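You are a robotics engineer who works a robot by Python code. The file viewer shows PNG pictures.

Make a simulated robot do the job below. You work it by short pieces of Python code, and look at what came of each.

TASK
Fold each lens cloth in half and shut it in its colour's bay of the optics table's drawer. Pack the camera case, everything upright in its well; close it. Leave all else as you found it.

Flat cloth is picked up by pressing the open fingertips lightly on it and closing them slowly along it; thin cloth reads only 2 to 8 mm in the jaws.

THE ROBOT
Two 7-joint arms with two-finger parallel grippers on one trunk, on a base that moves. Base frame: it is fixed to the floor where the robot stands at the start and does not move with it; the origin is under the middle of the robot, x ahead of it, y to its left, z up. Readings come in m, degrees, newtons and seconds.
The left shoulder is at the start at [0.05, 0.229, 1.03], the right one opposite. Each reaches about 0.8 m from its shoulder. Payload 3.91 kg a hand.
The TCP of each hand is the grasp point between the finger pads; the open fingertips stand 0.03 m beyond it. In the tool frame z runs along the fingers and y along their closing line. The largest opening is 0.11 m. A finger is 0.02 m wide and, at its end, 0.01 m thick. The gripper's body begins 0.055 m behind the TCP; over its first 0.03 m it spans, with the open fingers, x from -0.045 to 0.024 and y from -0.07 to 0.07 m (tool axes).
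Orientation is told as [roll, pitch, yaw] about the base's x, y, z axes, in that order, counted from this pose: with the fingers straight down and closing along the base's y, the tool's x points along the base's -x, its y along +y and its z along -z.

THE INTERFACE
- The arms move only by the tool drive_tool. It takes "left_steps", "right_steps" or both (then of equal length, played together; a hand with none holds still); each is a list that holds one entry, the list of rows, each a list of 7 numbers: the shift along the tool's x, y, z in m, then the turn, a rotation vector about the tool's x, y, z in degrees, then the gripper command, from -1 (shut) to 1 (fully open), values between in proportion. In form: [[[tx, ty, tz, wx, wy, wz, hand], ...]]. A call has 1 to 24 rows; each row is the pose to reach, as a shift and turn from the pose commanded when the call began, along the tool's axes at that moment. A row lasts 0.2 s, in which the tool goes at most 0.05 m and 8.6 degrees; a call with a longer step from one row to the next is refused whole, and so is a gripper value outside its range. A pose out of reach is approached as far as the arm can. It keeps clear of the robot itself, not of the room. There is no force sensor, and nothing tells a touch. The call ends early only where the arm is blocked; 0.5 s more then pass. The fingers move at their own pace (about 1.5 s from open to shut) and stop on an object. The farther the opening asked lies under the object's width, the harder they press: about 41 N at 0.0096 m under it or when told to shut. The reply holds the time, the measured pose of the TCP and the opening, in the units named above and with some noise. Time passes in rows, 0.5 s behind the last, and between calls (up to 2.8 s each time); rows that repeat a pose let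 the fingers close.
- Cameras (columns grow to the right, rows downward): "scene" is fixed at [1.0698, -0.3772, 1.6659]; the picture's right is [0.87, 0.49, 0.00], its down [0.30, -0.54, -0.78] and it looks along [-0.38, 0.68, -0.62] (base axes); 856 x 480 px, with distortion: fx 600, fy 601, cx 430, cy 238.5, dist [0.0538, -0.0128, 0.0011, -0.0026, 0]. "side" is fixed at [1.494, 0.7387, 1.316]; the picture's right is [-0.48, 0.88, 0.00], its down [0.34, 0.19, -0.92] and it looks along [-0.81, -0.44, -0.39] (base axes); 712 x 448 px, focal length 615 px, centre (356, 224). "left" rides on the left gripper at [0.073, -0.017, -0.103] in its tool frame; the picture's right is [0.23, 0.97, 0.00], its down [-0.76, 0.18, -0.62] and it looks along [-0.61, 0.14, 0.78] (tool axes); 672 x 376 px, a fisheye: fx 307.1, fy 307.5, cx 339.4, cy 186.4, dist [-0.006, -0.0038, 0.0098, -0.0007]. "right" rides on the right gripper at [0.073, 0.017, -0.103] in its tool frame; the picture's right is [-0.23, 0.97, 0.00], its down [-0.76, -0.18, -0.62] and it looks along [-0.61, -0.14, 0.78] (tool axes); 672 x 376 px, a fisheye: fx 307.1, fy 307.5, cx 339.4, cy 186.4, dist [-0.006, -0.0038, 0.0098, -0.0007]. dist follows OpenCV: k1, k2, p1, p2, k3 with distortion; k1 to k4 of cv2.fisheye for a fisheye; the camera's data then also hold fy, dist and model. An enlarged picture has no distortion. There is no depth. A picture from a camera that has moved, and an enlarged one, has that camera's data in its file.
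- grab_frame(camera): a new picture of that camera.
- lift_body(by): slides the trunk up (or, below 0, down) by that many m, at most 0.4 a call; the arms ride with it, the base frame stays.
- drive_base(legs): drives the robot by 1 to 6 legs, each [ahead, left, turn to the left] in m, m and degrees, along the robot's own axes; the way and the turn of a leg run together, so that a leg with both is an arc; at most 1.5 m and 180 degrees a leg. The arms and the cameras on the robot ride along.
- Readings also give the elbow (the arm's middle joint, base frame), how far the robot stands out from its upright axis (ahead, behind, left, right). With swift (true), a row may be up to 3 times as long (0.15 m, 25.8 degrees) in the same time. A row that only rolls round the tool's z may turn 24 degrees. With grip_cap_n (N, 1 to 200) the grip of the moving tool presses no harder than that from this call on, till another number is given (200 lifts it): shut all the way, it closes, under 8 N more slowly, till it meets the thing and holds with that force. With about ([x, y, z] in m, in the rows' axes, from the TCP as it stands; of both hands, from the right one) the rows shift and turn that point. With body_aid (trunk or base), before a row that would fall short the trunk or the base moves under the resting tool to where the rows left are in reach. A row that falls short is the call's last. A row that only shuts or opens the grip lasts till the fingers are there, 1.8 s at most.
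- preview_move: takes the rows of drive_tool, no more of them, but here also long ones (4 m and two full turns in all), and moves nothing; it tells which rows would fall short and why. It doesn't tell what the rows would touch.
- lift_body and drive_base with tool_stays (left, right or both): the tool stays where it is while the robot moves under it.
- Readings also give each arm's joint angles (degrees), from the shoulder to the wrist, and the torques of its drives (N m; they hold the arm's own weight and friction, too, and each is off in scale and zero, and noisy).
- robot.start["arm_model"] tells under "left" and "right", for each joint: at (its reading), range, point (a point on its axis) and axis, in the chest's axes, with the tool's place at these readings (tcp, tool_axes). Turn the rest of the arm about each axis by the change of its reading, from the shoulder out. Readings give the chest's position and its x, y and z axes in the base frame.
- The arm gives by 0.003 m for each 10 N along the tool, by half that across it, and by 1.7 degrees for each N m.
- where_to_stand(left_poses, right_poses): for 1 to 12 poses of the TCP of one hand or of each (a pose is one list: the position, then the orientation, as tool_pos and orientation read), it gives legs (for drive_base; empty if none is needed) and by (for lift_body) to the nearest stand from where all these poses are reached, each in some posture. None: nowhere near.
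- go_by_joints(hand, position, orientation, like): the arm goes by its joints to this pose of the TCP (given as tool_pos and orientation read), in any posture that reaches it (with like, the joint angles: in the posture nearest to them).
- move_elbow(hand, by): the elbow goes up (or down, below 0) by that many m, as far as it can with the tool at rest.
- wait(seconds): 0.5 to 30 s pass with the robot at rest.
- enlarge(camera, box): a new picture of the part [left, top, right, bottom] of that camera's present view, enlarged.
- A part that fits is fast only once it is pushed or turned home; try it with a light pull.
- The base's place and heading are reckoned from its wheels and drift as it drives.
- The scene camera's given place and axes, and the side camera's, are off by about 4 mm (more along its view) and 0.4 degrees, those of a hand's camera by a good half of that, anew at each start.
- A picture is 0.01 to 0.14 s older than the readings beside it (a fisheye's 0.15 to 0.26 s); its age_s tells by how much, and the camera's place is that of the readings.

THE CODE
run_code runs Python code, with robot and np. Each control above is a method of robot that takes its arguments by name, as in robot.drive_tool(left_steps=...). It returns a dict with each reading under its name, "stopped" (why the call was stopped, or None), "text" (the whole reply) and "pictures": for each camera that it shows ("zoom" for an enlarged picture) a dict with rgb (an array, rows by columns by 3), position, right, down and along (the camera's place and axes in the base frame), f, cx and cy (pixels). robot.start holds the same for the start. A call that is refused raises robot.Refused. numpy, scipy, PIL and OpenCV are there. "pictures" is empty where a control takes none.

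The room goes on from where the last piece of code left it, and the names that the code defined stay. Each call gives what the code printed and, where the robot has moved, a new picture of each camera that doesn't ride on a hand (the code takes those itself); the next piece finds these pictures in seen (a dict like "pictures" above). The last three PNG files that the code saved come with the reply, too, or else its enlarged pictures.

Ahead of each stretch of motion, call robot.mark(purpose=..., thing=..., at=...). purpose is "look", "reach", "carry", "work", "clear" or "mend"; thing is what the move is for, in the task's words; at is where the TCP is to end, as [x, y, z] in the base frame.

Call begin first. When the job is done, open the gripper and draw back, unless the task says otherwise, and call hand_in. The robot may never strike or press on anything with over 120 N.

Request:
begin()

```text
The code runs in /workdir/runs/start0.
time_s: 0.0
left_tool_pos: [0.445, 0.4004, 1.0728]
left_orientation: [0.0, -0.1, 0.1]
left_grip_width: 0.11
left_joint angles: [-24.3, 131.1, 32.9, 81.2, 126.3, -96.8, 13.9]
left_joint torques: [9.49, 6.37, 4.46, -4.28, 0.03, 0.02, 0.02]
left_elbow: [0.1543, 0.4558, 1.2127]
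right_tool_pos: [0.3499, -0.043, 1.1067]
right_orientation: [0.0, 0.0, 0.0]
right_grip_width: 0.1102
right_joint angles: [114.4, 18.5, -68.2, 94.8, -61.7, 115.2, -92.6]
right_joint torques: [11.5, 0.23, 5.08, -2.49, 0.03, 0.01, -0.04]
right_elbow: [0.3185, -0.3106, 1.1593]
trunk travel left (down, up): [-0.25, 0.253]
robot x, y, heading: [0.0001, -0.0031, 0.2]
stands out: [0.489, 0.295, 0.526, 0.375]
chest position: [0.0014, -0.001, 1.0286]
chest axes: [[1.0, 0.0, 0.0], [0.0, 1.0, 0.0], [0.0, 0.0, 1.0]]
at 0 s; pictures: scene, side
```

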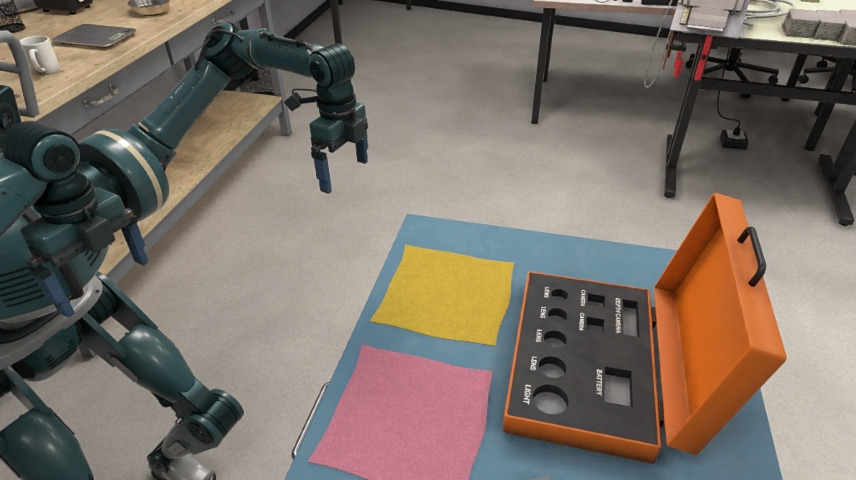

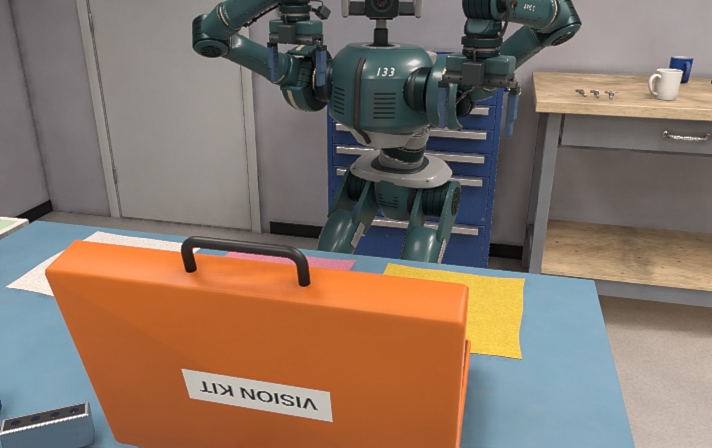

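```python
from PIL import Image
import cv2, json
print({k:(v if k not in('pictures',) else list(v.keys())) for k,v in robot.start.items()})
for c in ['left','right']:
    r=robot.grab_frame(camera=c)
    p=r['pictures'][c]
    print({k:v for k,v in p.items() if k!='rgb'})
    Image.fromarray(p['rgb']).resize((1344,752),Image.LANCZOS).save(c+'.png')
print({k:v for k,v in robot.start['pictures']['scene'].items() if k!='rgb'})
```

```text
{'stopped': None, 'text': 'time_s: 0.0\nleft_tool_pos: [0.445, 0.4004, 1.0728]\nleft_orientation: [0.0, -0.1, 0.1]\nleft_grip_width: 0.11\nleft_joint angles: [-24.3, 131.1, 32.9, 81.2, 126.3, -96.8, 13.9]\nleft_joint torques: [9.49, 6.37, 4.46, -4.28, 0.03, 0.02, 0.02]\nleft_elbow: [0.1543, 0.4558, 1.2127]\nright_tool_pos: [0.3499, -0.043, 1.1067]\nright_orientation: [0.0, 0.0, 0.0]\nright_grip_width: 0.1102\nright_joint angles: [114.4, 18.5, -68.2, 94.8, -61.7, 115.2, -92.6]\nright_joint torques: [11.5, 0.23, 5.08, -2.49, 0.03, 0.01, -0.04]\nright_elbow: [0.3185, -0.3106, 1.1593]\ntrunk travel left (down, up): [-0.25, 0.253]\nrobot x, y, heading: [0.0001, -0.0031, 0.2]\nstands out: [0.489, 0.295, 0.526, 0.375]\nchest position: [0.0014, -0.001, 1.0286]\nchest axes: [[1.0, 0.0, 0.0], [0.0, 1.0, 0.0], [0.0, 0.0, 1.0]]', 'time_s': 0.0, 'left_tool_pos': [0.445, 0.4004, 1.0728], 'left_orientation': [0.0, -0.1, 0.1], 'left_grip_width': 0.11, 'left_joint angles': [-24.3, 131.1, 32.9, 81.2, 126.3, -96.8, 13.9], 'left_joint torques': [9.49, 6.37, 4.46, -4.28, 0.03, 0.02, 0.02], 'left_elbow': [0.1543, 0.4558, 1.2127], 'right_tool_pos': [0.3499, -0.043, 1.1067], 'right_orientation': [0.0, 0.0, 0.0], 'right_grip_width': 0.1102, 'right_joint angles': [114.4, 18.5, -68.2, 94.8, -61.7, 115.2, -92.6], 'right_joint torques': [11.5, 0.23, 5.08, -2.49, 0.03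, 0.01, -0.04], 'right_elbow': [0.3185, -0.3106, 1.1593], 'trunk travel left (down, up)': [-0.25, 0.253], 'robot x, y, heading': [0.0001, -0.0031, 0.2], 'stands out': [0.489, 0.295, 0.526, 0.375], 'chest position': [0.0014, -0.001, 1.0286], 'chest axes': [[1.0, 0.0, 0.0], [0.0, 1.0, 0.0], [0.0, 0.0, 1.0]], 'pictures': ['scene', 'right', 'left', 'side'], 'arm_model': {'left': {'at': [-24.29, 131.07, 32.88, 81.16, 126.29, -96.81, 13.93], 'range': [[-66.0, 170.0], [-23.0, 147.0], [-147.0, 147.0], [2.0, 144.0], [-164.0, 164.0], [-115.0, 115.0], [-172.0, 172.0]], 'point': [[0.05, 0.1646, 0.0], [0.05, 0.229, 0.0], [0.0751, 0.2991, 0.0557], [0.1524, 0.4556, 0.1862], [0.2475, 0.4489, 0.2094], [0.4442, 0.4006, 0.2337], [0.4442, 0.4006, 0.1787]], 'axis': [[0.0, -1.0, 0.0], [0.9115, 0.0, -0.4113], [-0.2702, -0.7539, -0.5988], [0.2344, 0.5517, -0.8004], [-0.9643, 0.2366, -0.1193], [-0.2383, -0.9712, 0.0002], [-0.0006, 0.0004, 1.0]], 'slides': [False, False, False, False, False, False, False], 'tcp': [0.4443, 0.4005, 0.0437], 'tool_axes': [[-1.0, -0.0024, -0.0006], [-0.0024, 1.0, -0.0004], [0.0006, -0.0004, -1.0]]}, 'right': {'at': [114.39, 18.48, -68.16, 94.83, -61.69, 115.16, -92.57], 'range': [[-66.0, 170.0], [-23.0, 147.0], [-147.0, 147.0], [2.0, 144.0], [-164.0, 164.0], [-115.0, 115.0], [-172.0, 172.0]], 'point': [[0.05, -0.1646, 0.0], [0.05, -0.229, 0.0], [0.1303, -0.2585, 0.0364], [0.3201, -0.3097, 0.1306], [0.3414, -0.2277, 0.1801], [0.3498, -0.0433, 0.2669], [0.3498, -0.0433, 0.2119]], 'axis': [[0.0, -1.0, 0.0], [0.4129, 0.0, -0.9108], [0.8638, -0.317, 0.3916], [-0.4907, -0.3529, 0.7967], [0.0412, 0.9039, 0.4258], [-0.999, 0.0455, 0.0001], [0.0, 0.0006, -1.0]], 'slides': [False, False, False, False, False, False, False], 'tcp': [0.3498, -0.0432, 0.0769], 'tool_axes': [[-1.0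, 0.0008, 0.0], [0.0008, 1.0, 0.0006], [0.0, 0.0006, -1.0]]}}}
{'position': array([0.3718, 0.3841, 1.1761]), 'right': array([-0.2312,  0.9729, -0.0014]), 'down': array([0.7603, 0.1816, 0.6237]), 'along': array([ 0.607 ,  0.1432, -0.7816]), 'f': 307.1, 'cx': 339.4, 'cy': 186.4, 'fy': 307.5, 'dist': array([-0.006 , -0.0038,  0.0098, -0.0007]), 'model': 'fisheye', 'age_s': 0.242}
{'position': array([ 0.2773, -0.0267,  1.2088]), 'right': array([2.280e-01, 9.737e-01, 8.000e-04]), 'down': array([ 0.7625, -0.179 ,  0.6218]), 'along': array([ 0.6055, -0.1411, -0.7833]), 'f': 307.1, 'cx': 339.4, 'cy': 186.4, 'fy': 307.5, 'dist': array([-0.006 , -0.0038,  0.0098, -0.0007]), 'model': 'fisheye', 'age_s': 0.23}
{'position': array([ 1.0698, -0.3772,  1.6659]), 'right': array([0.8742, 0.4856, 0.    ]), 'down': array([ 0.3017, -0.5432, -0.7835]), 'along': array([-0.3805,  0.6849, -0.6214]), 'f': 600.0, 'cx': 430.0, 'cy': 238.5, 'fy': 601.0, 'dist': array([ 0.0538, -0.0128,  0.0011, -0.0026,  0.    ]), 'model': 'radial', 'age_s': 0.03}
at 0 s; pictures: left.png, right.png
```

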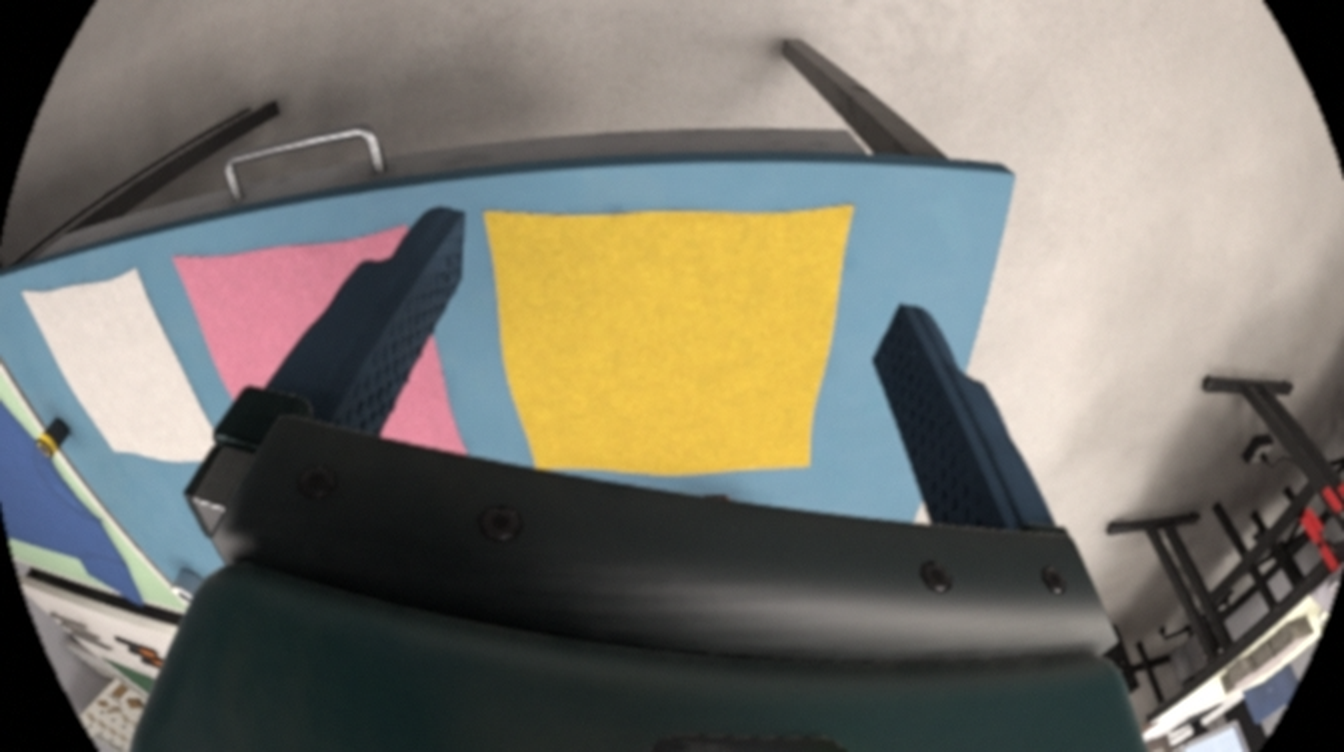

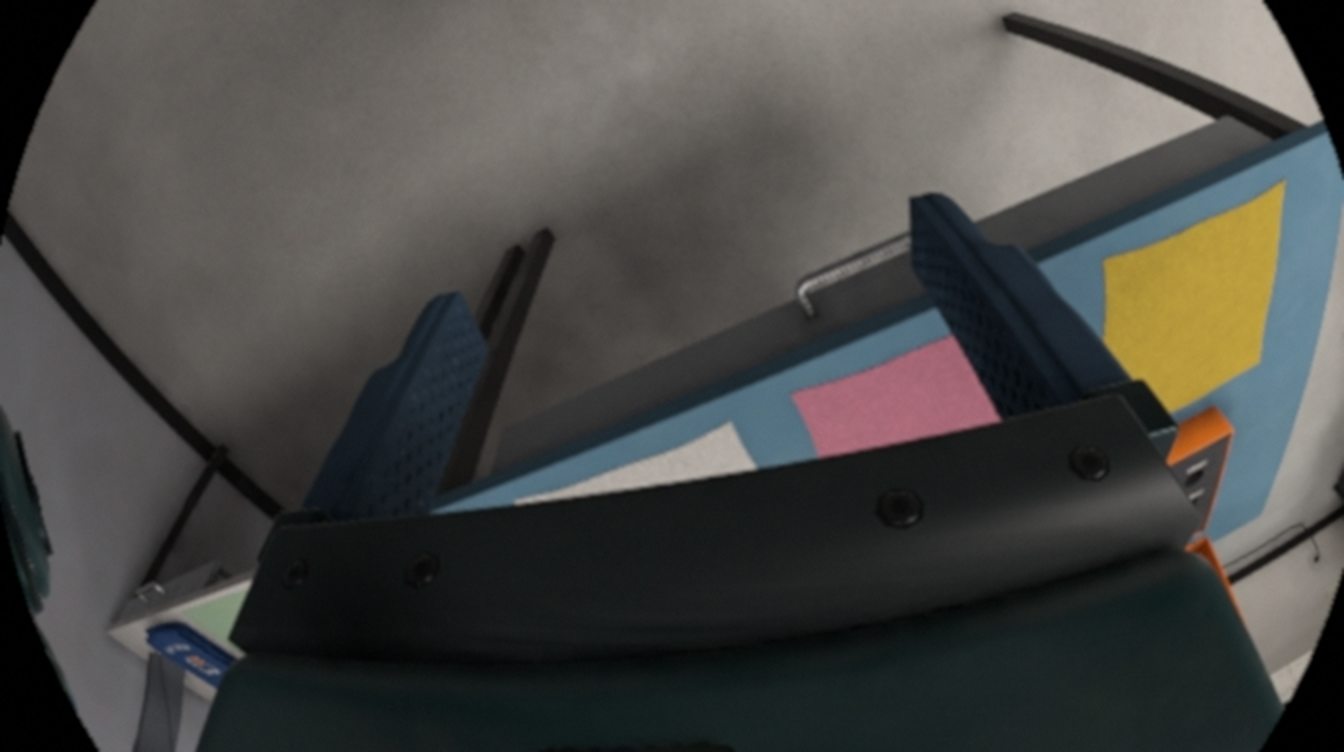

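```python
from scipy.spatial.transform import Rotation as Rot
def save(p,name,scale=1):
    im=Image.fromarray(p['rgb'])
    if scale!=1: im=im.resize((int(im.width*scale),int(im.height*scale)),Image.LANCZOS)
    im.save(name)
def zoom(cam,box,name):
    r=robot.enlarge(camera=cam,box=box); p=r['pictures']['zoom']; save(p,name); return p
S0=robot.start['pictures']
z1=zoom('scene',[480,230,720,480],'z1.png')
z2=zoom('side',[0,180,260,448],'z2.png')
z3=zoom('scene',[270,190,600,480],'z3.png')
for z in (z1,z2,z3): print(z['rgb'].shape,{k:v for k,v in z.items() if k!='rgb'})
```

```text
(479, 856, 3) {'position': array([ 1.0698, -0.3772,  1.6659]), 'right': array([0.8742, 0.4856, 0.    ]), 'down': array([ 0.3017, -0.5432, -0.7835]), 'along': array([-0.3805,  0.6849, -0.6214]), 'f': 1161.8, 'cx': 101.1, 'cy': 16.4, 'age_s': 0.03}
(448, 712, 3) {'position': array([1.494 , 0.7387, 1.316 ]), 'right': array([-0.4812,  0.8766,  0.    ]), 'down': array([ 0.3413,  0.1873, -0.9211]), 'along': array([-0.8074, -0.4432, -0.3893]), 'f': 1028.8, 'cx': 595.1, 'cy': 73.6, 'age_s': 0.04}
(479, 856, 3) {'position': array([ 1.0698, -0.3772,  1.6659]), 'right': array([0.8742, 0.4856, 0.    ]), 'down': array([ 0.3017, -0.5432, -0.7835]), 'along': array([-0.3805,  0.6849, -0.6214]), 'f': 1000.8, 'cx': 419.1, 'cy': 80.6, 'age_s': 0.03}
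at 0 s; pictures: z1.png, z2.png, z3.png
```

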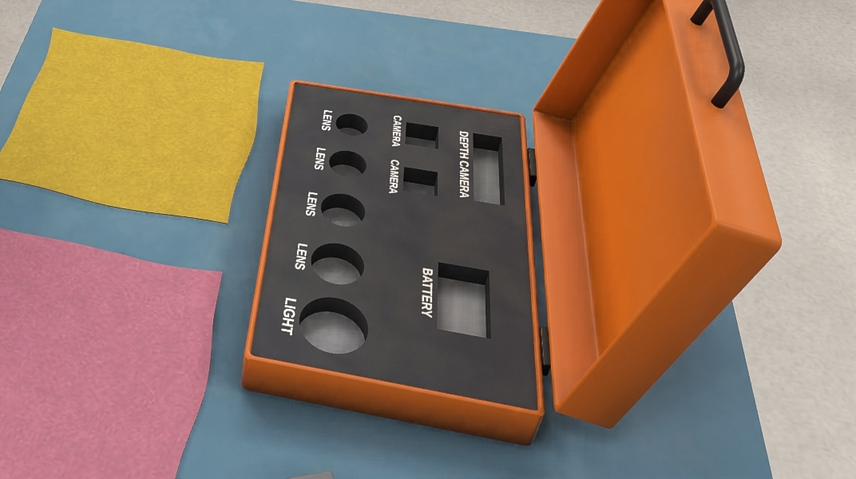

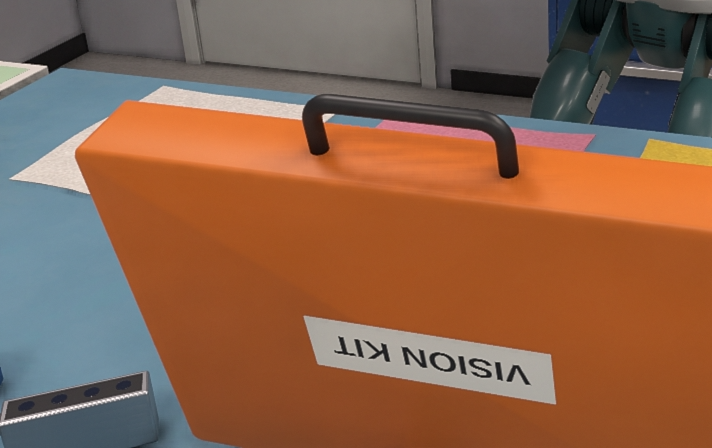

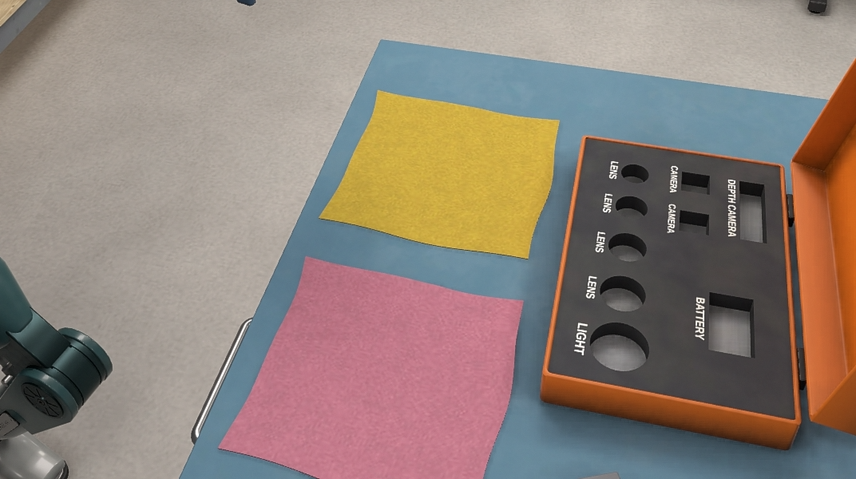

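```python
def ray(p,u,v):
    fx=p['f']; fy=p.get('fy',fx)
    K=np.array([[fx,0,p['cx']],[0,fy,p['cy']],[0,0,1.]])
    pt=np.array([[[u,v]]],float)
    m=p.get('model')
    if m=='fisheye':
        xd=(u-p['cx'])/fx; yd=(v-p['cy'])/fy; rd=np.hypot(xd,yd); k=p['dist']; th=rd
        for _ in range(20):
            f=th*(1+k[0]*th**2+k[1]*th**4+k[2]*th**6+k[3]*th**8)-rd
            th-=f/(1+3*k[0]*th**2+5*k[1]*th**4+7*k[2]*th**6+9*k[3]*th**8)
        s=np.sin(th)/max(rd,1e-9); c=np.array([xd*s,yd*s,np.cos(th)])
    elif m is not None and 'dist' in p:
        x,y=cv2.undistortPoints(pt,K,np.array(p['dist'],float))[0,0]; c=np.array([x,y,1])
    else: c=np.array([(u-p['cx'])/fx,(v-p['cy'])/fy,1])
    d=c[0]*np.array(p['right'])+c[1]*np.array(p['down'])+c[2]*np.array(p['along'])
    return np.array(p['position'],float),d/np.linalg.norm(d)
def onz(p,u,v,z):
    o,d=ray(p,u,v); return o+d*(z-o[2])/d[2]
def tri(obs):
    A=np.zeros((3,3));b=np.zeros(3);R=[]
    for p,u,v in obs:
        o,d=ray(p,u,v); M=np.eye(3)-np.outer(d,d);A+=M;b+=M@o;R.append((o,M))
    x=np.linalg.solve(A,b); return x,[round(float(np.linalg.norm(M@(x-o))),4) for o,M in R]
def proj(p,X):
    X=np.atleast_2d(np.array(X,float))-np.array(p['position'])
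    c=np.stack([X@np.array(p['right']),X@np.array(p['down']),X@np.array(p['along'])],1)
    fx=p['f']; fy=p.get('fy',fx); m=p.get('model')
    if m=='fisheye':
        r=np.hypot(c[:,0],c[:,1]); th=np.arctan2(r,c[:,2]);k=p['dist']
        td=th*(1+k[0]*th**2+k[1]*th**4+k[2]*th**6+k[3]*th**8)
        x=c[:,0]/np.maximum(r,1e-9)*td;y=c[:,1]/np.maximum(r,1e-9)*td
    else:
        x=c[:,0]/c[:,2];y=c[:,1]/c[:,2]
        if m is not None and 'dist' in p:
            k1,k2,p1,p2,k3=p['dist'];r2=x*x+y*y;f=1+k1*r2+k2*r2*r2+k3*r2**3
            x,y=x*f+2*p1*x*y+p2*(r2+2*x*x),y*f+p1*(r2+2*y*y)+2*p2*x*y
    return np.stack([x*fx+p['cx'],y*fy+p['cy']],1)
np.set_printoptions(precision=4,suppress=True,linewidth=160)
L0=robot.grab_frame(camera='left')['pictures']['left'];R0=robot.grab_frame(camera='right')['pictures']['right']
sc=S0['scene'];sd=S0['side']
print({k:v for k,v in sd.items() if k!='rgb'})
print('table corner',tri([(sc,407.5,214),(sd,595,280),(L0,1014/2,174/2)]))
print('yellow near-left',tri([(z3,378,91),(sd,524,279),(L0,853/2,207/2),(R0,1285/2,181/2)]))
print('yellow near-right',tri([(z3,320,218),(sd,388,263),(L0,485/2,212/2),(R0,1104/2,260/2)]))
print('yellow far-left',tri([(z3,559,121),(sd,522,358),(L0,810/2,465/2),(R0,1260/2,362/2)]))
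print('pink near-right',tri([(z3,219,448),(L0,174/2,257/2),(R0,793/2,394/2)]))
print('white near-left',tri([(L0,136/2,269/2),(R0,731/2,423/2)]))
print('lid corner',tri([(z1,781,243),(z2,77,155)]))
print('lid corner',tri([(z1,717,224),(z2,126,101)]))
```

```text
{'position': array([1.494 , 0.7387, 1.316 ]), 'right': array([-0.4812,  0.8766,  0.    ]), 'down': array([ 0.3413,  0.1873, -0.9211]), 'along': array([-0.8074, -0.4432, -0.3893]), 'f': 615.4, 'cx': 356.0, 'cy': 224.0, 'age_s': 0.04}
table corner (array([0.4377, 0.644 , 0.7946]), [0.0026, 0.0024, 0.0006])
yellow near-left (array([0.4975, 0.5345, 0.7984]), [0.0028, 0.0012, 0.0008, 0.0036])
yellow near-right (array([0.5592, 0.2935, 0.7979]), [0.0033, 0.0017, 0.0017, 0.0026])
yellow far-left (array([0.7407, 0.5947, 0.8   ]), [0.0028, 0.0013, 0.0002, 0.0027])
pink near-right (array([ 0.6433, -0.0072,  0.797 ]), [0.0021, 0.0018, 0.0007])
white near-left (array([ 0.6625, -0.0674,  0.7984]), [0.0001, 0.0001])
lid corner (array([1.2139, 0.2835, 1.0741]), [0.0013, 0.0013])
lid corner (array([1.1727, 0.2701, 1.0843]), [0.0021, 0.0021])
at 0 s; pictures: none, as the robot has not moved
```

```python
ZT=0.797
from PIL import ImageDraw
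def ortho(p,z,xr,yr,res=0.001,name=None,frame=None,grid=0.05):
    # picture: up=+x, left=+y  (frame: (origin xy, angle deg))
    xs=np.arange(xr[1],xr[0],-res); ys=np.arange(yr[1],yr[0],-res)
    X,Y=np.meshgrid(xs,ys,indexing='ij')
    if frame is not None:
        (ox,oy),a=frame; a=np.radians(a); X,Y=ox+X*np.cos(a)-Y*np.sin(a),oy+X*np.sin(a)+Y*np.cos(a)
    P=np.stack([X.ravel(),Y.ravel(),np.full(X.size,z)],1)
    uv=proj(p,P).astype(np.float32).reshape(X.shape+(2,))
    im=cv2.remap(p['rgb'],uv[...,0],uv[...,1],cv2.INTER_CUBIC)
    if p.get('model')!='fisheye':
        im[(((P-p['position'])@p['along'])<0.01).reshape(X.shape)]=0
    I=Image.fromarray(im); 
    if grid:
        d=ImageDraw.Draw(I,'RGBA')
        for x in np.arange(np.ceil(xr[0]/grid)*grid,xr[1],grid):
            r=(xr[1]-x)/res; d.line([(0,r),(I.width,r)],fill=(255,255,255,60)); d.text((2,r),'%.2f'%x,fill=(255,0,0,255))
        for y in np.arange(np.ceil(yr[0]/grid)*grid,yr[1],grid):
            c=(yr[1]-y)/res; d.line([(c,0),(c,I.height)],fill=(255,255,255,60)); d.text((c+1,2),'%.2f'%y,fill=(255,0,0,255))
    if name: I.save(name)
    return I
ortho(sc,ZT,(0.35,1.35),(-0.3,0.9),name='a.png')
ortho(L0,ZT,(0.3,1.4),(-0.9,0.8),res=0.0014,name='b.png',grid=0.1)
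ortho(sd,ZT,(0.3,1.4),(-0.9,0.8),res=0.0014,name='c.png',grid=0.1)
for u,v in [(407.5,214),(370,298),(330,381),(286,478)]: print(onz(sc,u,v,ZT))
for u,v in [(595,280),(300,251),(35,221.5)]: print(onz(sd,u,v,ZT))
```

```text
[0.4425 0.6382 0.797 ]
[0.5253 0.3474 0.797 ]
[0.5803 0.1365 0.797 ]
[ 0.6318 -0.0439  0.797 ]
[0.4374 0.6447 0.797 ]
[0.5898 0.117  0.797 ]
[ 0.7432 -0.4744  0.797 ]
at 0 s; pictures: a.png, b.png, c.png
```

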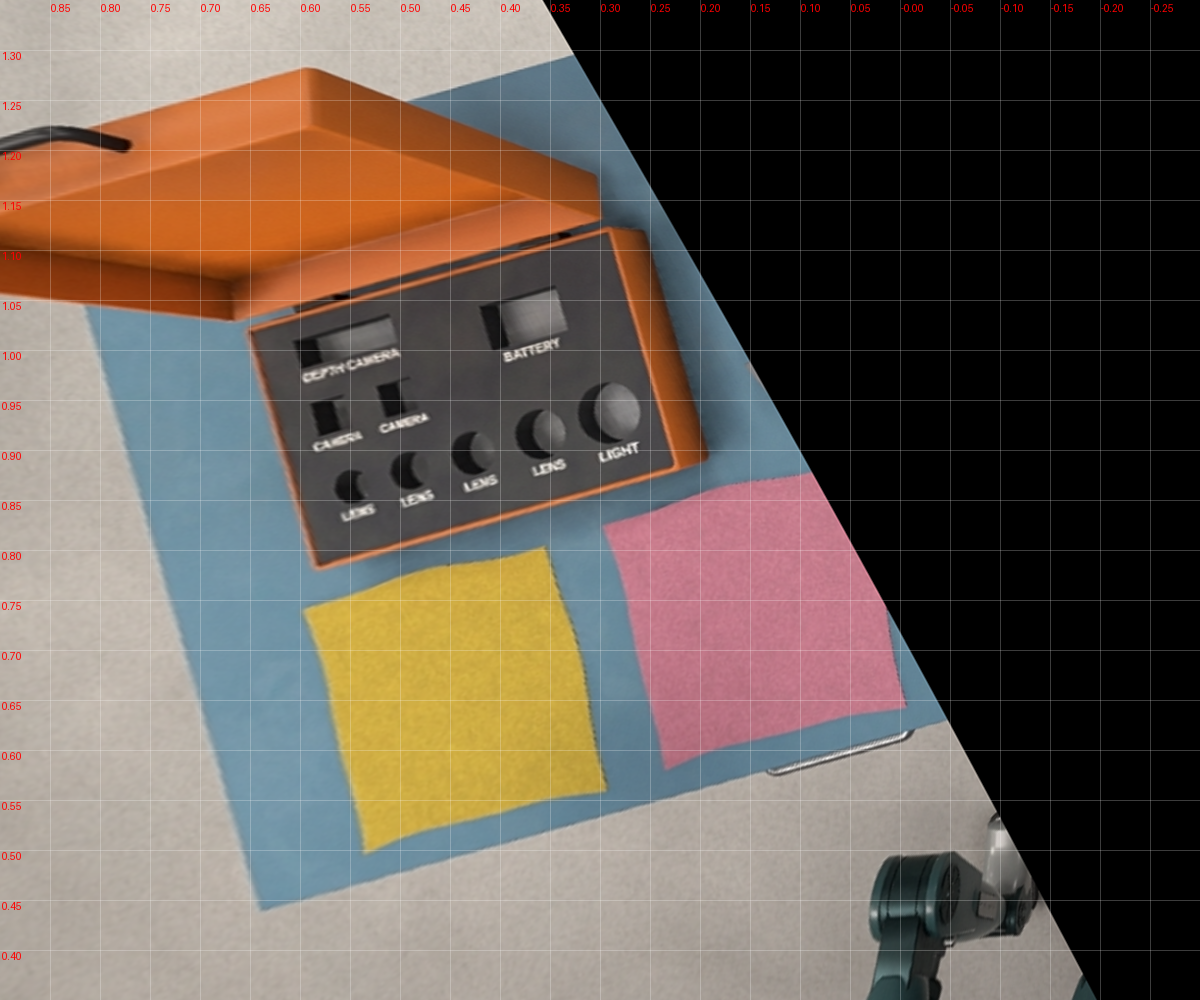

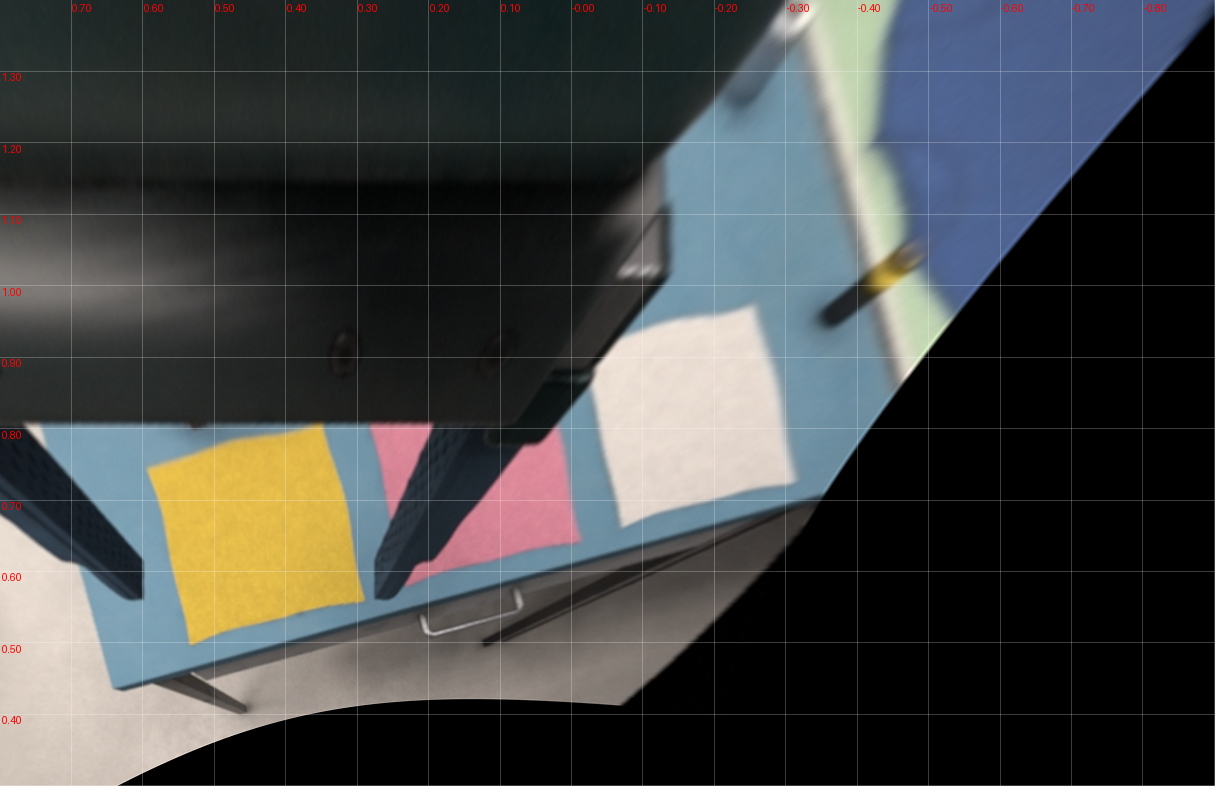

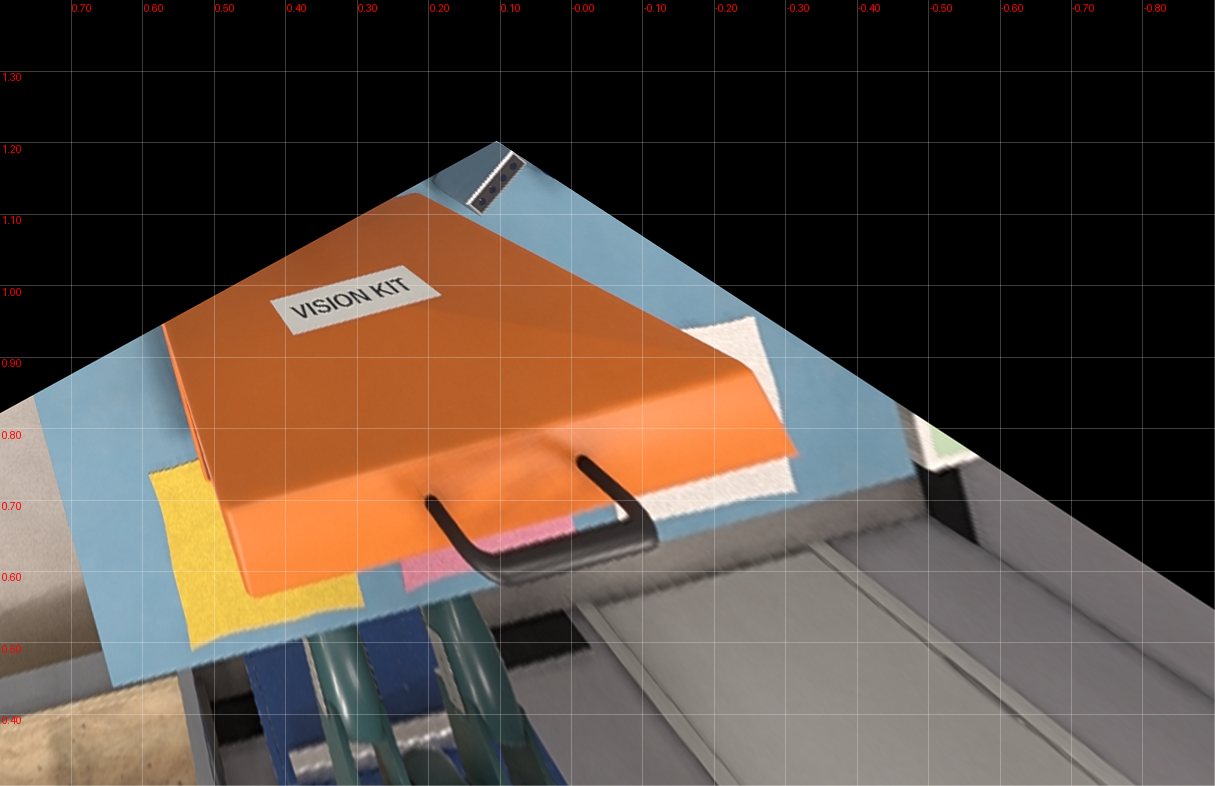

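```python
TA=15.2; TO=np.array([0.5915,0.0835])
ca,sa=np.cos(np.radians(TA)),np.sin(np.radians(TA))
def W(u,v,z): return np.array([TO[0]+u*ca-v*sa,TO[1]+u*sa+v*ca,z])
def T(p): 
    d=np.array(p[:2])-TO; return np.array([d[0]*ca+d[1]*sa,-d[0]*sa+d[1]*ca,p[2]])
za=zoom('scene',[0,180,340,480],'a.png')
zb=zoom('side',[260,20,540,280],'b.png')
zc=zoom('scene',[270,360,370,480],'c.png')
for n,o in [('hl',[(sc,325,384),(L0,365/2,131/2)]),('hr',[(sc,294,455),(L0,230/2,166/2),(R0,803/2,288/2)]),('hrb',[(L0,239/2,199/2),(R0,812/2,317/2)]),
  ('drawerLbot',[(L0,848/2,133/2),(R0,1226/2,117/2)]),('legfoot',[(L0,790/2,42/2),(R0,1007/2,20/2)]),('legfootR',[(L0,274/2,105/2),(R0,547/2,233/2)])]:
    x,e=tri(o);print(n,x,T(x),e)
for n,(u,v) in dict(y1=(378,91),y2=(320,218),y3=(559,121),y4=(528,258),p1=(305,257),p2=(219,448),p3=(523,301)).items(): print(n,T(onz(z3,u,v,ZT)))
for n,(u,v) in dict(w1=(136,269),w2=(22,291),w3=(113,450)).items(): print(n,T(onz(L0,u/2,v/2,ZT)))
print(T([0,0,0]))
```

```text
hl [0.5376 0.166  0.7292] [-0.0303  0.0937  0.7292] [0.0005, 0.0005]
hr [0.5808 0.0205 0.7281] [-0.0268 -0.058   0.7281] [0.0013, 0.0017, 0.0021]
hrb [0.6144 0.0252 0.7268] [ 0.0068 -0.0623  0.7268] [0.0012, 0.0012]
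drawerLbot [0.4714 0.5525 0.6841] [0.007  0.4841 0.6841] [0.0021, 0.0021]
legfoot [ 0.4757  0.622  -0.0171] [ 0.0295  0.55   -0.0171] [0.0018, 0.0018]
legfootR [ 0.7718 -0.4421 -0.0174] [ 0.0362 -0.5545 -0.0174] [0.0008, 0.0008]
y1 [0.0289 0.4577 0.797 ]
y2 [0.0269 0.2098 0.797 ]
y3 [0.2797 0.4543 0.797 ]
y4 [0.2772 0.2069 0.797 ]
p1 [0.0295 0.1474 0.797 ]
p2 [ 0.0281 -0.1003  0.797 ]
p3 [0.2816 0.1443 0.797 ]
w1 [ 0.0295 -0.166   0.797 ]
w2 [ 0.0256 -0.4141  0.797 ]
w3 [ 0.2779 -0.4247  0.797 ]
[-0.5927  0.0745  0.    ]
at 0 s; pictures: a.png, b.png, c.png
```

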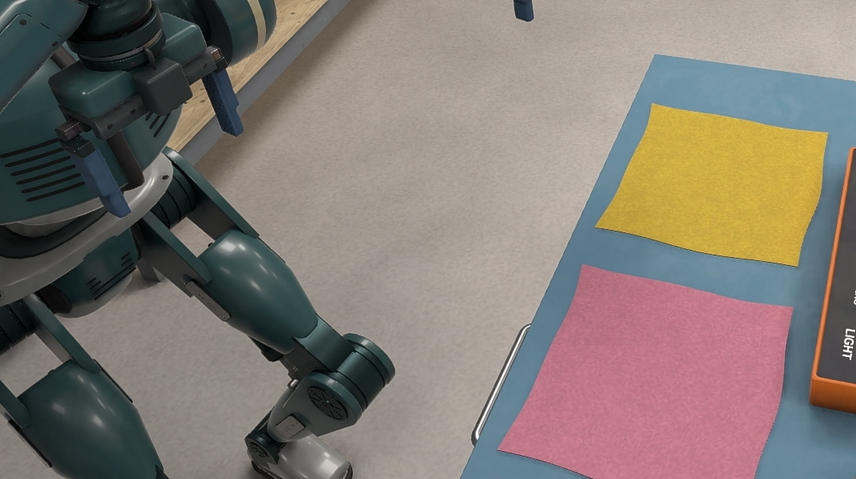

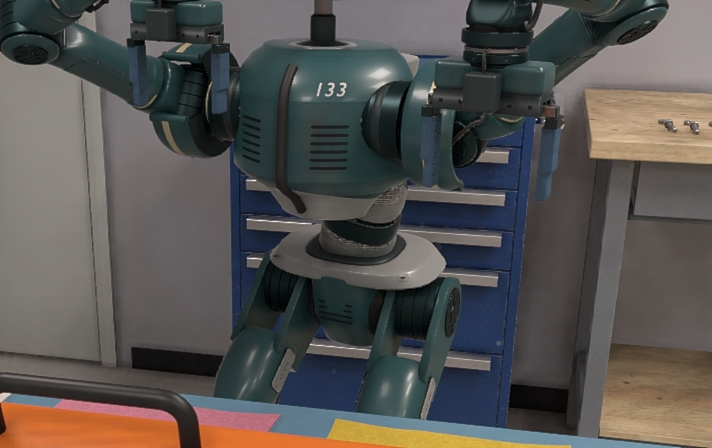

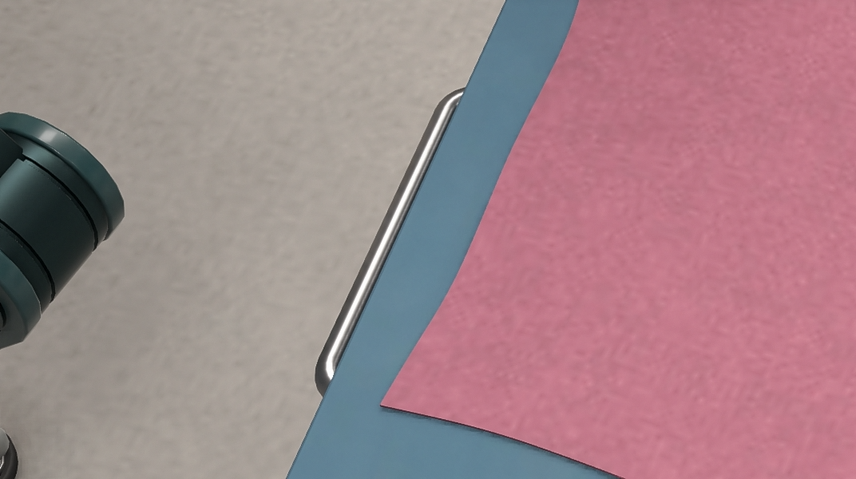

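```python
print('screwL',tri([(za,163,176),(zb,403,276)]));print('screwR',tri([(za,3,298),(zb,280,258)]))
print('chest vent',tri([(za,80,192),(zb,262,170)]))
from scipy.optimize import least_squares
AM=robot.start['arm_model']
R_DOWN=np.diag([-1.,1,-1])
def ori2R(o): return Rot.from_euler('xyz',o,degrees=True).as_matrix()@R_DOWN
def R2ori(R): return Rot.from_matrix(R@R_DOWN).as_euler('xyz',degrees=True)
def rodr(a,t):
    K=np.array([[0,-a[2],a[1]],[a[2],0,-a[0]],[-a[1],a[0],0]]); return np.eye(3)+np.sin(t)*K+(1-np.cos(t))*K@K
_M={h:dict(at=np.array(AM[h]['at']),pt=np.array(AM[h]['point']),ax=np.array([np.array(a)/np.linalg.norm(a) for a in AM[h]['axis']]),tcp=np.array(AM[h]['tcp']),R=np.array(AM[h]['tool_axes']).T,rg=np.array(AM[h]['range'])) for h in('left','right')}
def fk(h,q):
    m=_M[h];R=np.eye(3);t=np.zeros(3);pts=[]
    for i in range(7):
        pts.append(R@m['pt'][i]+t)
        Ri=rodr(m['ax'][i],np.radians(q[i]-m['at'][i])); ti=m['pt'][i]-Ri@m['pt'][i]
        t=R@ti+t;R=R@Ri
    return R@m['tcp']+t,R@m['R'],np.array(pts)
def ik(h,p,R,q0,w=0.0005):
    m=_M[h];lo,hi=m['rg'][:,0]+2,m['rg'][:,1]-2;q0=np.clip(q0,lo+1e-3,hi-1e-3)
    def f(q):
        a,B,_=fk(h,q); return np.r_[(a-p),0.2*Rot.from_matrix(B@R.T).as_rotvec(),w*np.radians(q-q0)]
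    s=least_squares(f,q0,bounds=(lo,hi),x_scale=50,max_nfev=60); return s.x,np.linalg.norm(s.fun[:6])
ST=robot.start
def upd(r):
    global ST; ST=r; return r
def meas(h): return np.array(ST[h+'_tool_pos']),ori2R(ST[h+'_orientation'])
CMD={h:list(meas(h))+[1.0] for h in('left','right')}
def sync(hs=('left','right')):
    for h in hs: CMD[h][0],CMD[h][1]=meas(h)
def Rz(a): return Rot.from_euler('z',a,degrees=True).as_matrix()
def Ry(a): return Rot.from_euler('y',a,degrees=True).as_matrix()
def Rx(a): return Rot.from_euler('x',a,degrees=True).as_matrix()
def HR(spin=0,tilt=0,az=0,side=0):
    # table-frame hand: spin about own vertical, then fingers tilt toward azimuth az (deg from u)
    return Rz(TA+az)@Ry(-tilt)@Rx(side)@Rz(spin-az)@R_DOWN
def chest_rel(p,R,stand,dz=0):
    u,v,hd=stand; c=W(u,v,1.0286+dz); Q=Rz(TA+hd); return Q.T@(p-c),Q.T@R
for h in('left','right'):
    print(h,fk(h,np.array(ST[h+'_joint angles']))[0])
    pts=fk(h,np.array(ST[h+'_joint angles']))[2]; print(np.linalg.norm(pts[3]-pts[1]),np.linalg.norm(pts[5]-pts[3]))
    q=np.array(ST[h+'_joint angles']);q[3]=2;pts=fk(h,q)[2];print('max',np.linalg.norm(pts[5]-pts[1]))
def chain(h,poses,stand,dz=0,q=None,n=4):
    q=np.array(ST[h+'_joint angles']) if q is None else q
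    p0,R0_,_=fk(h,q)
    for p,R in poses:
        a,B=chest_rel(p,R,stand,dz); rv=Rot.from_matrix(B@R0_.T).as_rotvec()
        for s in np.linspace(0,1,n+1)[1:]:
            q,e=ik(h,p0+(a-p0)*s,Rot.from_rotvec(rv*s).as_matrix()@R0_,q)
        p0,R0_=a,B
        print(h,T(p).round(3),q.round(0),'err %.4f'%e,'elbow',fk(h,q)[2][3].round(2))
    return q
st=(-0.56,0.1,0)
for sp in (90,-90):
  chain('right',[(W(-0.04,0.0,0.735),HR(sp,60)),(W(-0.3,0.0,0.735),HR(sp,60))],st)
  chain('left',[(W(-0.04,0.04,0.735),HR(sp,60)),(W(-0.3,0.04,0.735),HR(sp,60))],(-0.56,0,0))
```

```text
screwL (array([-0.0408,  0.1224,  0.7526]), [0.0038, 0.0038])
screwR (array([-0.0395, -0.1087,  0.7451]), [0.0073, 0.0073])
chest vent (array([ 0.1352, -0.0412,  0.945 ]), [0.0044, 0.0044])
left [0.4443 0.4001 0.0437]
0.31065054373137174 0.30071330191601536
max 0.6106631993125404
right [ 0.35   -0.0435  0.0769]
0.31068128326995764 0.3007137182513546
max 0.6106954648618594
right [-0.04   0.     0.735] [ 102.   10. -145.  109. -162.   69. -130.] err 0.0040 elbow [ 0.35 -0.27  0.05]
right [-0.3    0.     0.735] [  92.  -16. -145.  142. -143.  113.  -96.] err 0.0206 elbow [ 0.34 -0.13 -0.  ]
left [-0.04   0.04   0.735] [-64. 145.  45. 113.  56. -33. 170.] err 0.1590 elbow [0.29 0.4  0.1 ]
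left [-0.3    0.04   0.735] [-64. 137.  47. 142.  54. -45. 170.] err 0.2064 elbow [0.27 0.43 0.09]
right [-0.04   0.     0.735] [ 102.   10. -145.  109. -162.   69.   50.] err 0.0040 elbow [ 0.35 -0.27  0.05]
right [-0.3    0.     0.735] [  92.  -16. -145.  142. -143.  113.   84.] err 0.0206 elbow [ 0.34 -0.13 -0.  ]
left [-0.04   0.04   0.735] [-64. 145.  38. 123.  16. -42.  34.] err 0.1366 elbow [0.29 0.4  0.1 ]
left [-0.3    0.04   0.735] [-64. 145.  34. 142.  18. -47.  39.] err 0.1708 elbow [0.29 0.4  0.1 ]
at 0 s; pictures: none, as the robot has not moved
```

```python
from scipy.spatial.transform import Slerp
def G(w): return float(np.clip(w/0.055-1,-1,1))
def seg_n(a,b,v=0.045,w=7.8):
    return max(np.linalg.norm(b[0]-a[0])/v,np.degrees(Rot.from_matrix(b[1]@a[1].T).magnitude())/w)
def interp(a,b,s):
    rv=Rot.from_matrix(b[1]@a[1].T).as_rotvec()
    return [a[0]+(b[0]-a[0])*s,Rot.from_rotvec(rv*s).as_matrix()@a[1],a[2]+(b[2]-a[2])*s]
def plan(wps,smooth=1,v=0.045,w=7.8):
    """wps: list of dicts {hand:(p,R,g), 'n':rows, 'v':step}; None keeps the value"""
    hs=[h for h in('left','right') if any(h in x for x in wps)]
    cur={h:list(CMD[h]) for h in hs}; out={h:[] for h in hs}
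    for x in wps:
        nx={}
        for h in hs:
            t=x.get(h,(None,None,None)); nx[h]=[cur[h][i] if t[i] is None else t[i] for i in range(3)]; nx[h][0]=np.array(nx[h][0],float)
        n=max(x.get('n',1),int(np.ceil(max(seg_n(cur[h],nx[h],x.get('v',v),w) for h in hs)-1e-6)))
        for h in hs: out[h]+=[interp(cur[h],nx[h],(i+1)/n) for i in range(n)]
        cur=nx
    for h in hs:
        for _ in range(smooth):
            P=np.array([CMD[h][0]]+[o[0] for o in out[h]])
            for i in range(1,len(P)-1): out[h][i-1][0]=0.25*P[i-1]+0.5*P[i]+0.25*P[i+1]
    return out
def rows(h,poses,base=None):
    p0,R0_=(base or CMD[h])[:2]
    return [[*map(float,R0_.T@(p-p0)),*map(float,Rot.from_matrix(R0_.T@R).as_rotvec(degrees=True)),float(g)] for p,R,g in poses]
def status(hs=('left','right')):
    for h in hs:
        p,R=meas(h); print(' ',h,'T',T(p),'err mm',((T(p)-T(CMD[h][0]))*1000).round(1),'ang %.1f'%np.degrees(Rot.from_matrix(R@CMD[h][1].T).magnitude()),'w',ST[h+'_grip_width'],'q',np.round(ST[h+'_joint angles']).astype(int).tolist())
def run(out,quiet=False,**kw):
    hs=list(out); N=len(out[hs[0]]); k=int(np.ceil(N/24)); m=int(np.ceil(N/k))
    for i in range(0,N,m):
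        args={h+'_steps':[rows(h,out[h][i:i+m])] for h in hs}
        r=upd(robot.drive_tool(**args,**kw))
        for h in hs: CMD[h]=list(out[h][i:i+m][-1])
        bad=r['stopped'] is not None or any(np.linalg.norm(meas(h)[0]-CMD[h][0])>0.012 for h in hs)
        if bad:
            print('STOPPED/SHORT',r['stopped']); print(r['text'][:600]); status(hs); sync(hs); raise RuntimeError('stopped')
    if not quiet: print('t',r['time_s'],'rows',N,'chest',r['chest position']); status(hs)
    return r
def go(wps,smooth=1,v=0.045,quiet=False,**kw): return run(plan(wps,smooth,v),quiet,**kw)
def prev(wps):
    hs=[h for h in('left','right') if any(h in x for x in wps)]; args={}
    for h in hs:
        cur=list(CMD[h]);L=[]
        for x in wps:
            t=x.get(h,(None,None,None)); cur=[cur[i] if t[i] is None else t[i] for i in range(3)];L.append(cur)
        args[h+'_steps']=[rows(h,L)]
    r=robot.preview_move(**args); print(r['text']); return r
def mark(purpose,thing,at): robot.mark(purpose=purpose,thing=thing,at=[float(a) for a in at])
def cam(h,name=None,scale=2):
    p=robot.grab_frame(camera=h)['pictures'][h]
    if name: save(p,name,scale)
    return p
Rh=HR(90,55); dh=Rh[:,2]; B=W(-0.029,0.018,0.728)
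r=prev([{'right':(B-0.075*dh,Rh,G(0.04))},{'right':(B-0.015*dh,Rh,G(0.04))},{'right':(B-0.015*dh+W(-0.12,0,0)-W(0,0,0),Rh,-1)},{'right':(W(-0.029-0.25,0.018,0.728)-0.015*HR(90,35)[:,2],HR(90,35),-1)}])
print({k:v for k,v in r.items() if k!='text'})
```

```text
every row is in reach
{'stopped': None, 'every row is in reach': '', 'pictures': {}}
at 0 s; pictures: scene, side
```

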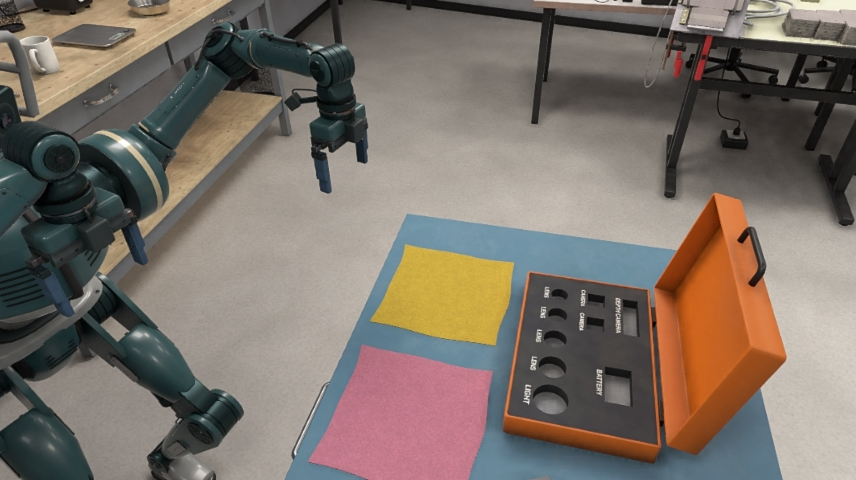

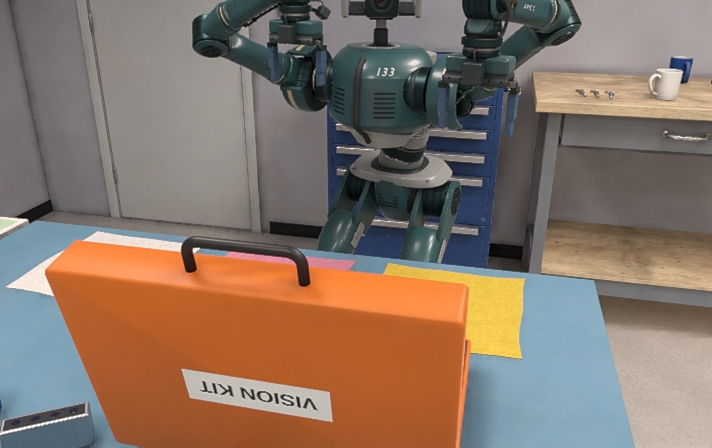

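```python
mark('reach','drawer handle',B-0.015*dh)
go([{'right':(B-0.075*dh,Rh,G(0.04))}])
R1=cam('right','a.png')
zs=zoom('scene',[200,280,400,480],'b.png')
```

```text
t 3.5 rows 15 chest [0.0013, -0.001, 1.0283]
  right T [-0.0907  0.018   0.7714] err mm [-0.3  0.   0.4] ang 0.2 w 0.0396 q [100, -3, -129, 99, -150, 63, -149]
at 4 s; pictures: scene, side, a.png, b.png
```

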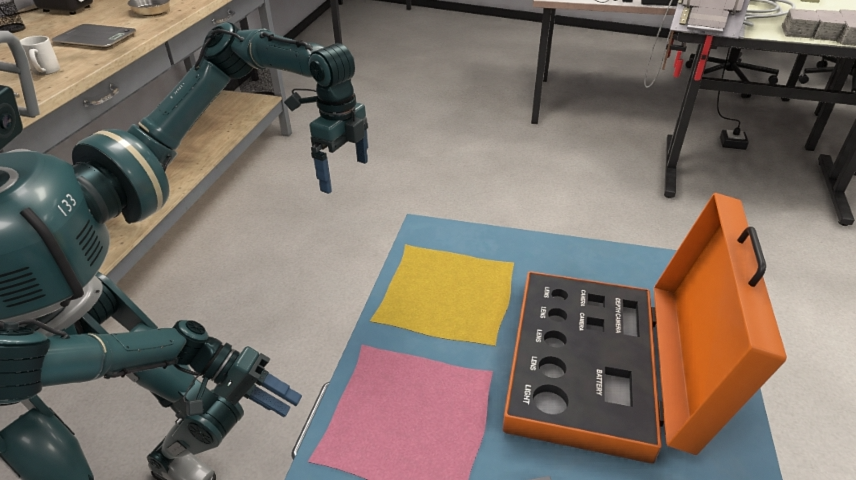

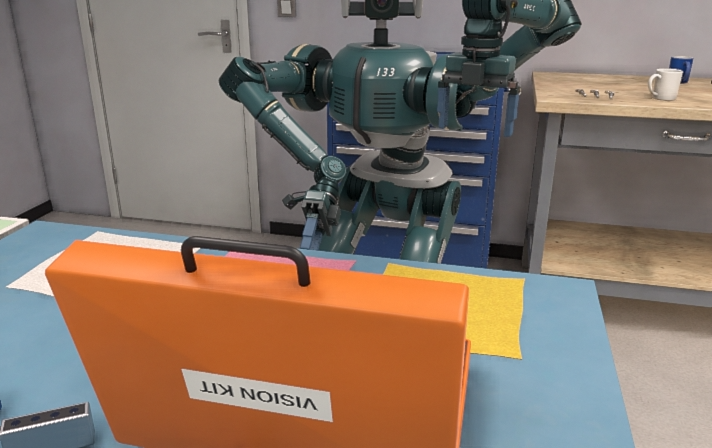

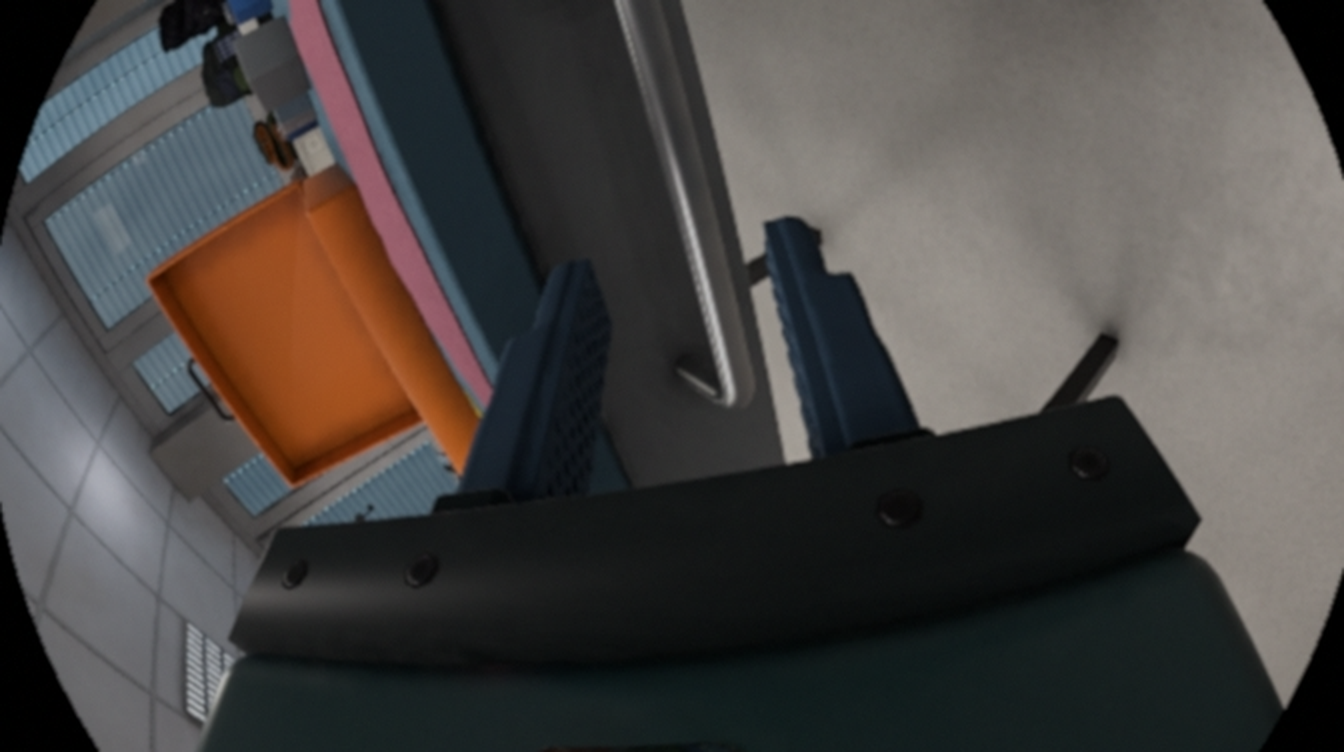

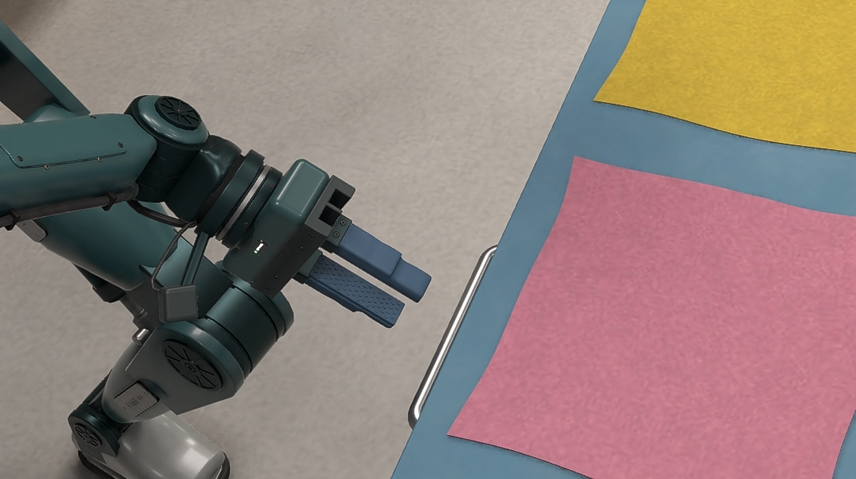

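```python
def overlay(p,curves,name,scale=2,crop=None):
    im=Image.fromarray(p['rgb']).resize((int(p['rgb'].shape[1]*scale),int(p['rgb'].shape[0]*scale)),Image.LANCZOS); d=ImageDraw.Draw(im)
    cols=['lime','red','cyan','yellow','magenta','orange']
    for i,c in enumerate(curves):
        uv=(proj(p,c)+0.5)*scale-0.5
        if len(uv)==1: u,v=uv[0]; d.ellipse([u-3,v-3,u+3,v+3],outline=cols[i%6])
        else: d.line([tuple(x) for x in uv],fill=cols[i%6],width=1)
    if crop: im=im.crop([int(c*scale) for c in crop])
    im.save(name)
def line(a,b,n=30): return np.linspace(a,b,n)
overlay(R1,[line(W(-0.029,-0.06,0.728),W(-0.029,0.095,0.728)),line(W(0,-0.1,0.797),W(0,0.4,0.797)),line(W(0.007,-0.1,0.684),W(0.007,0.4,0.684)),line(W(0.028,-0.1,0.797),W(0.028,0.15,0.797))],'a.png')
x,e=tri([(R1,688/2,368/2),(L0,379/2,171/2)]);print(T(x),e)
x,e=tri([(R1,738/2,396/2),(L0,367/2,133/2),(zs,488,254)]);print(T(x),e)
```

```text
[0.0029 0.0996 0.7271] [0.0036, 0.0036]
[-0.0304  0.0952  0.7252] [0.0041, 0.0032, 0.0016]
at 4 s; pictures: a.png
```

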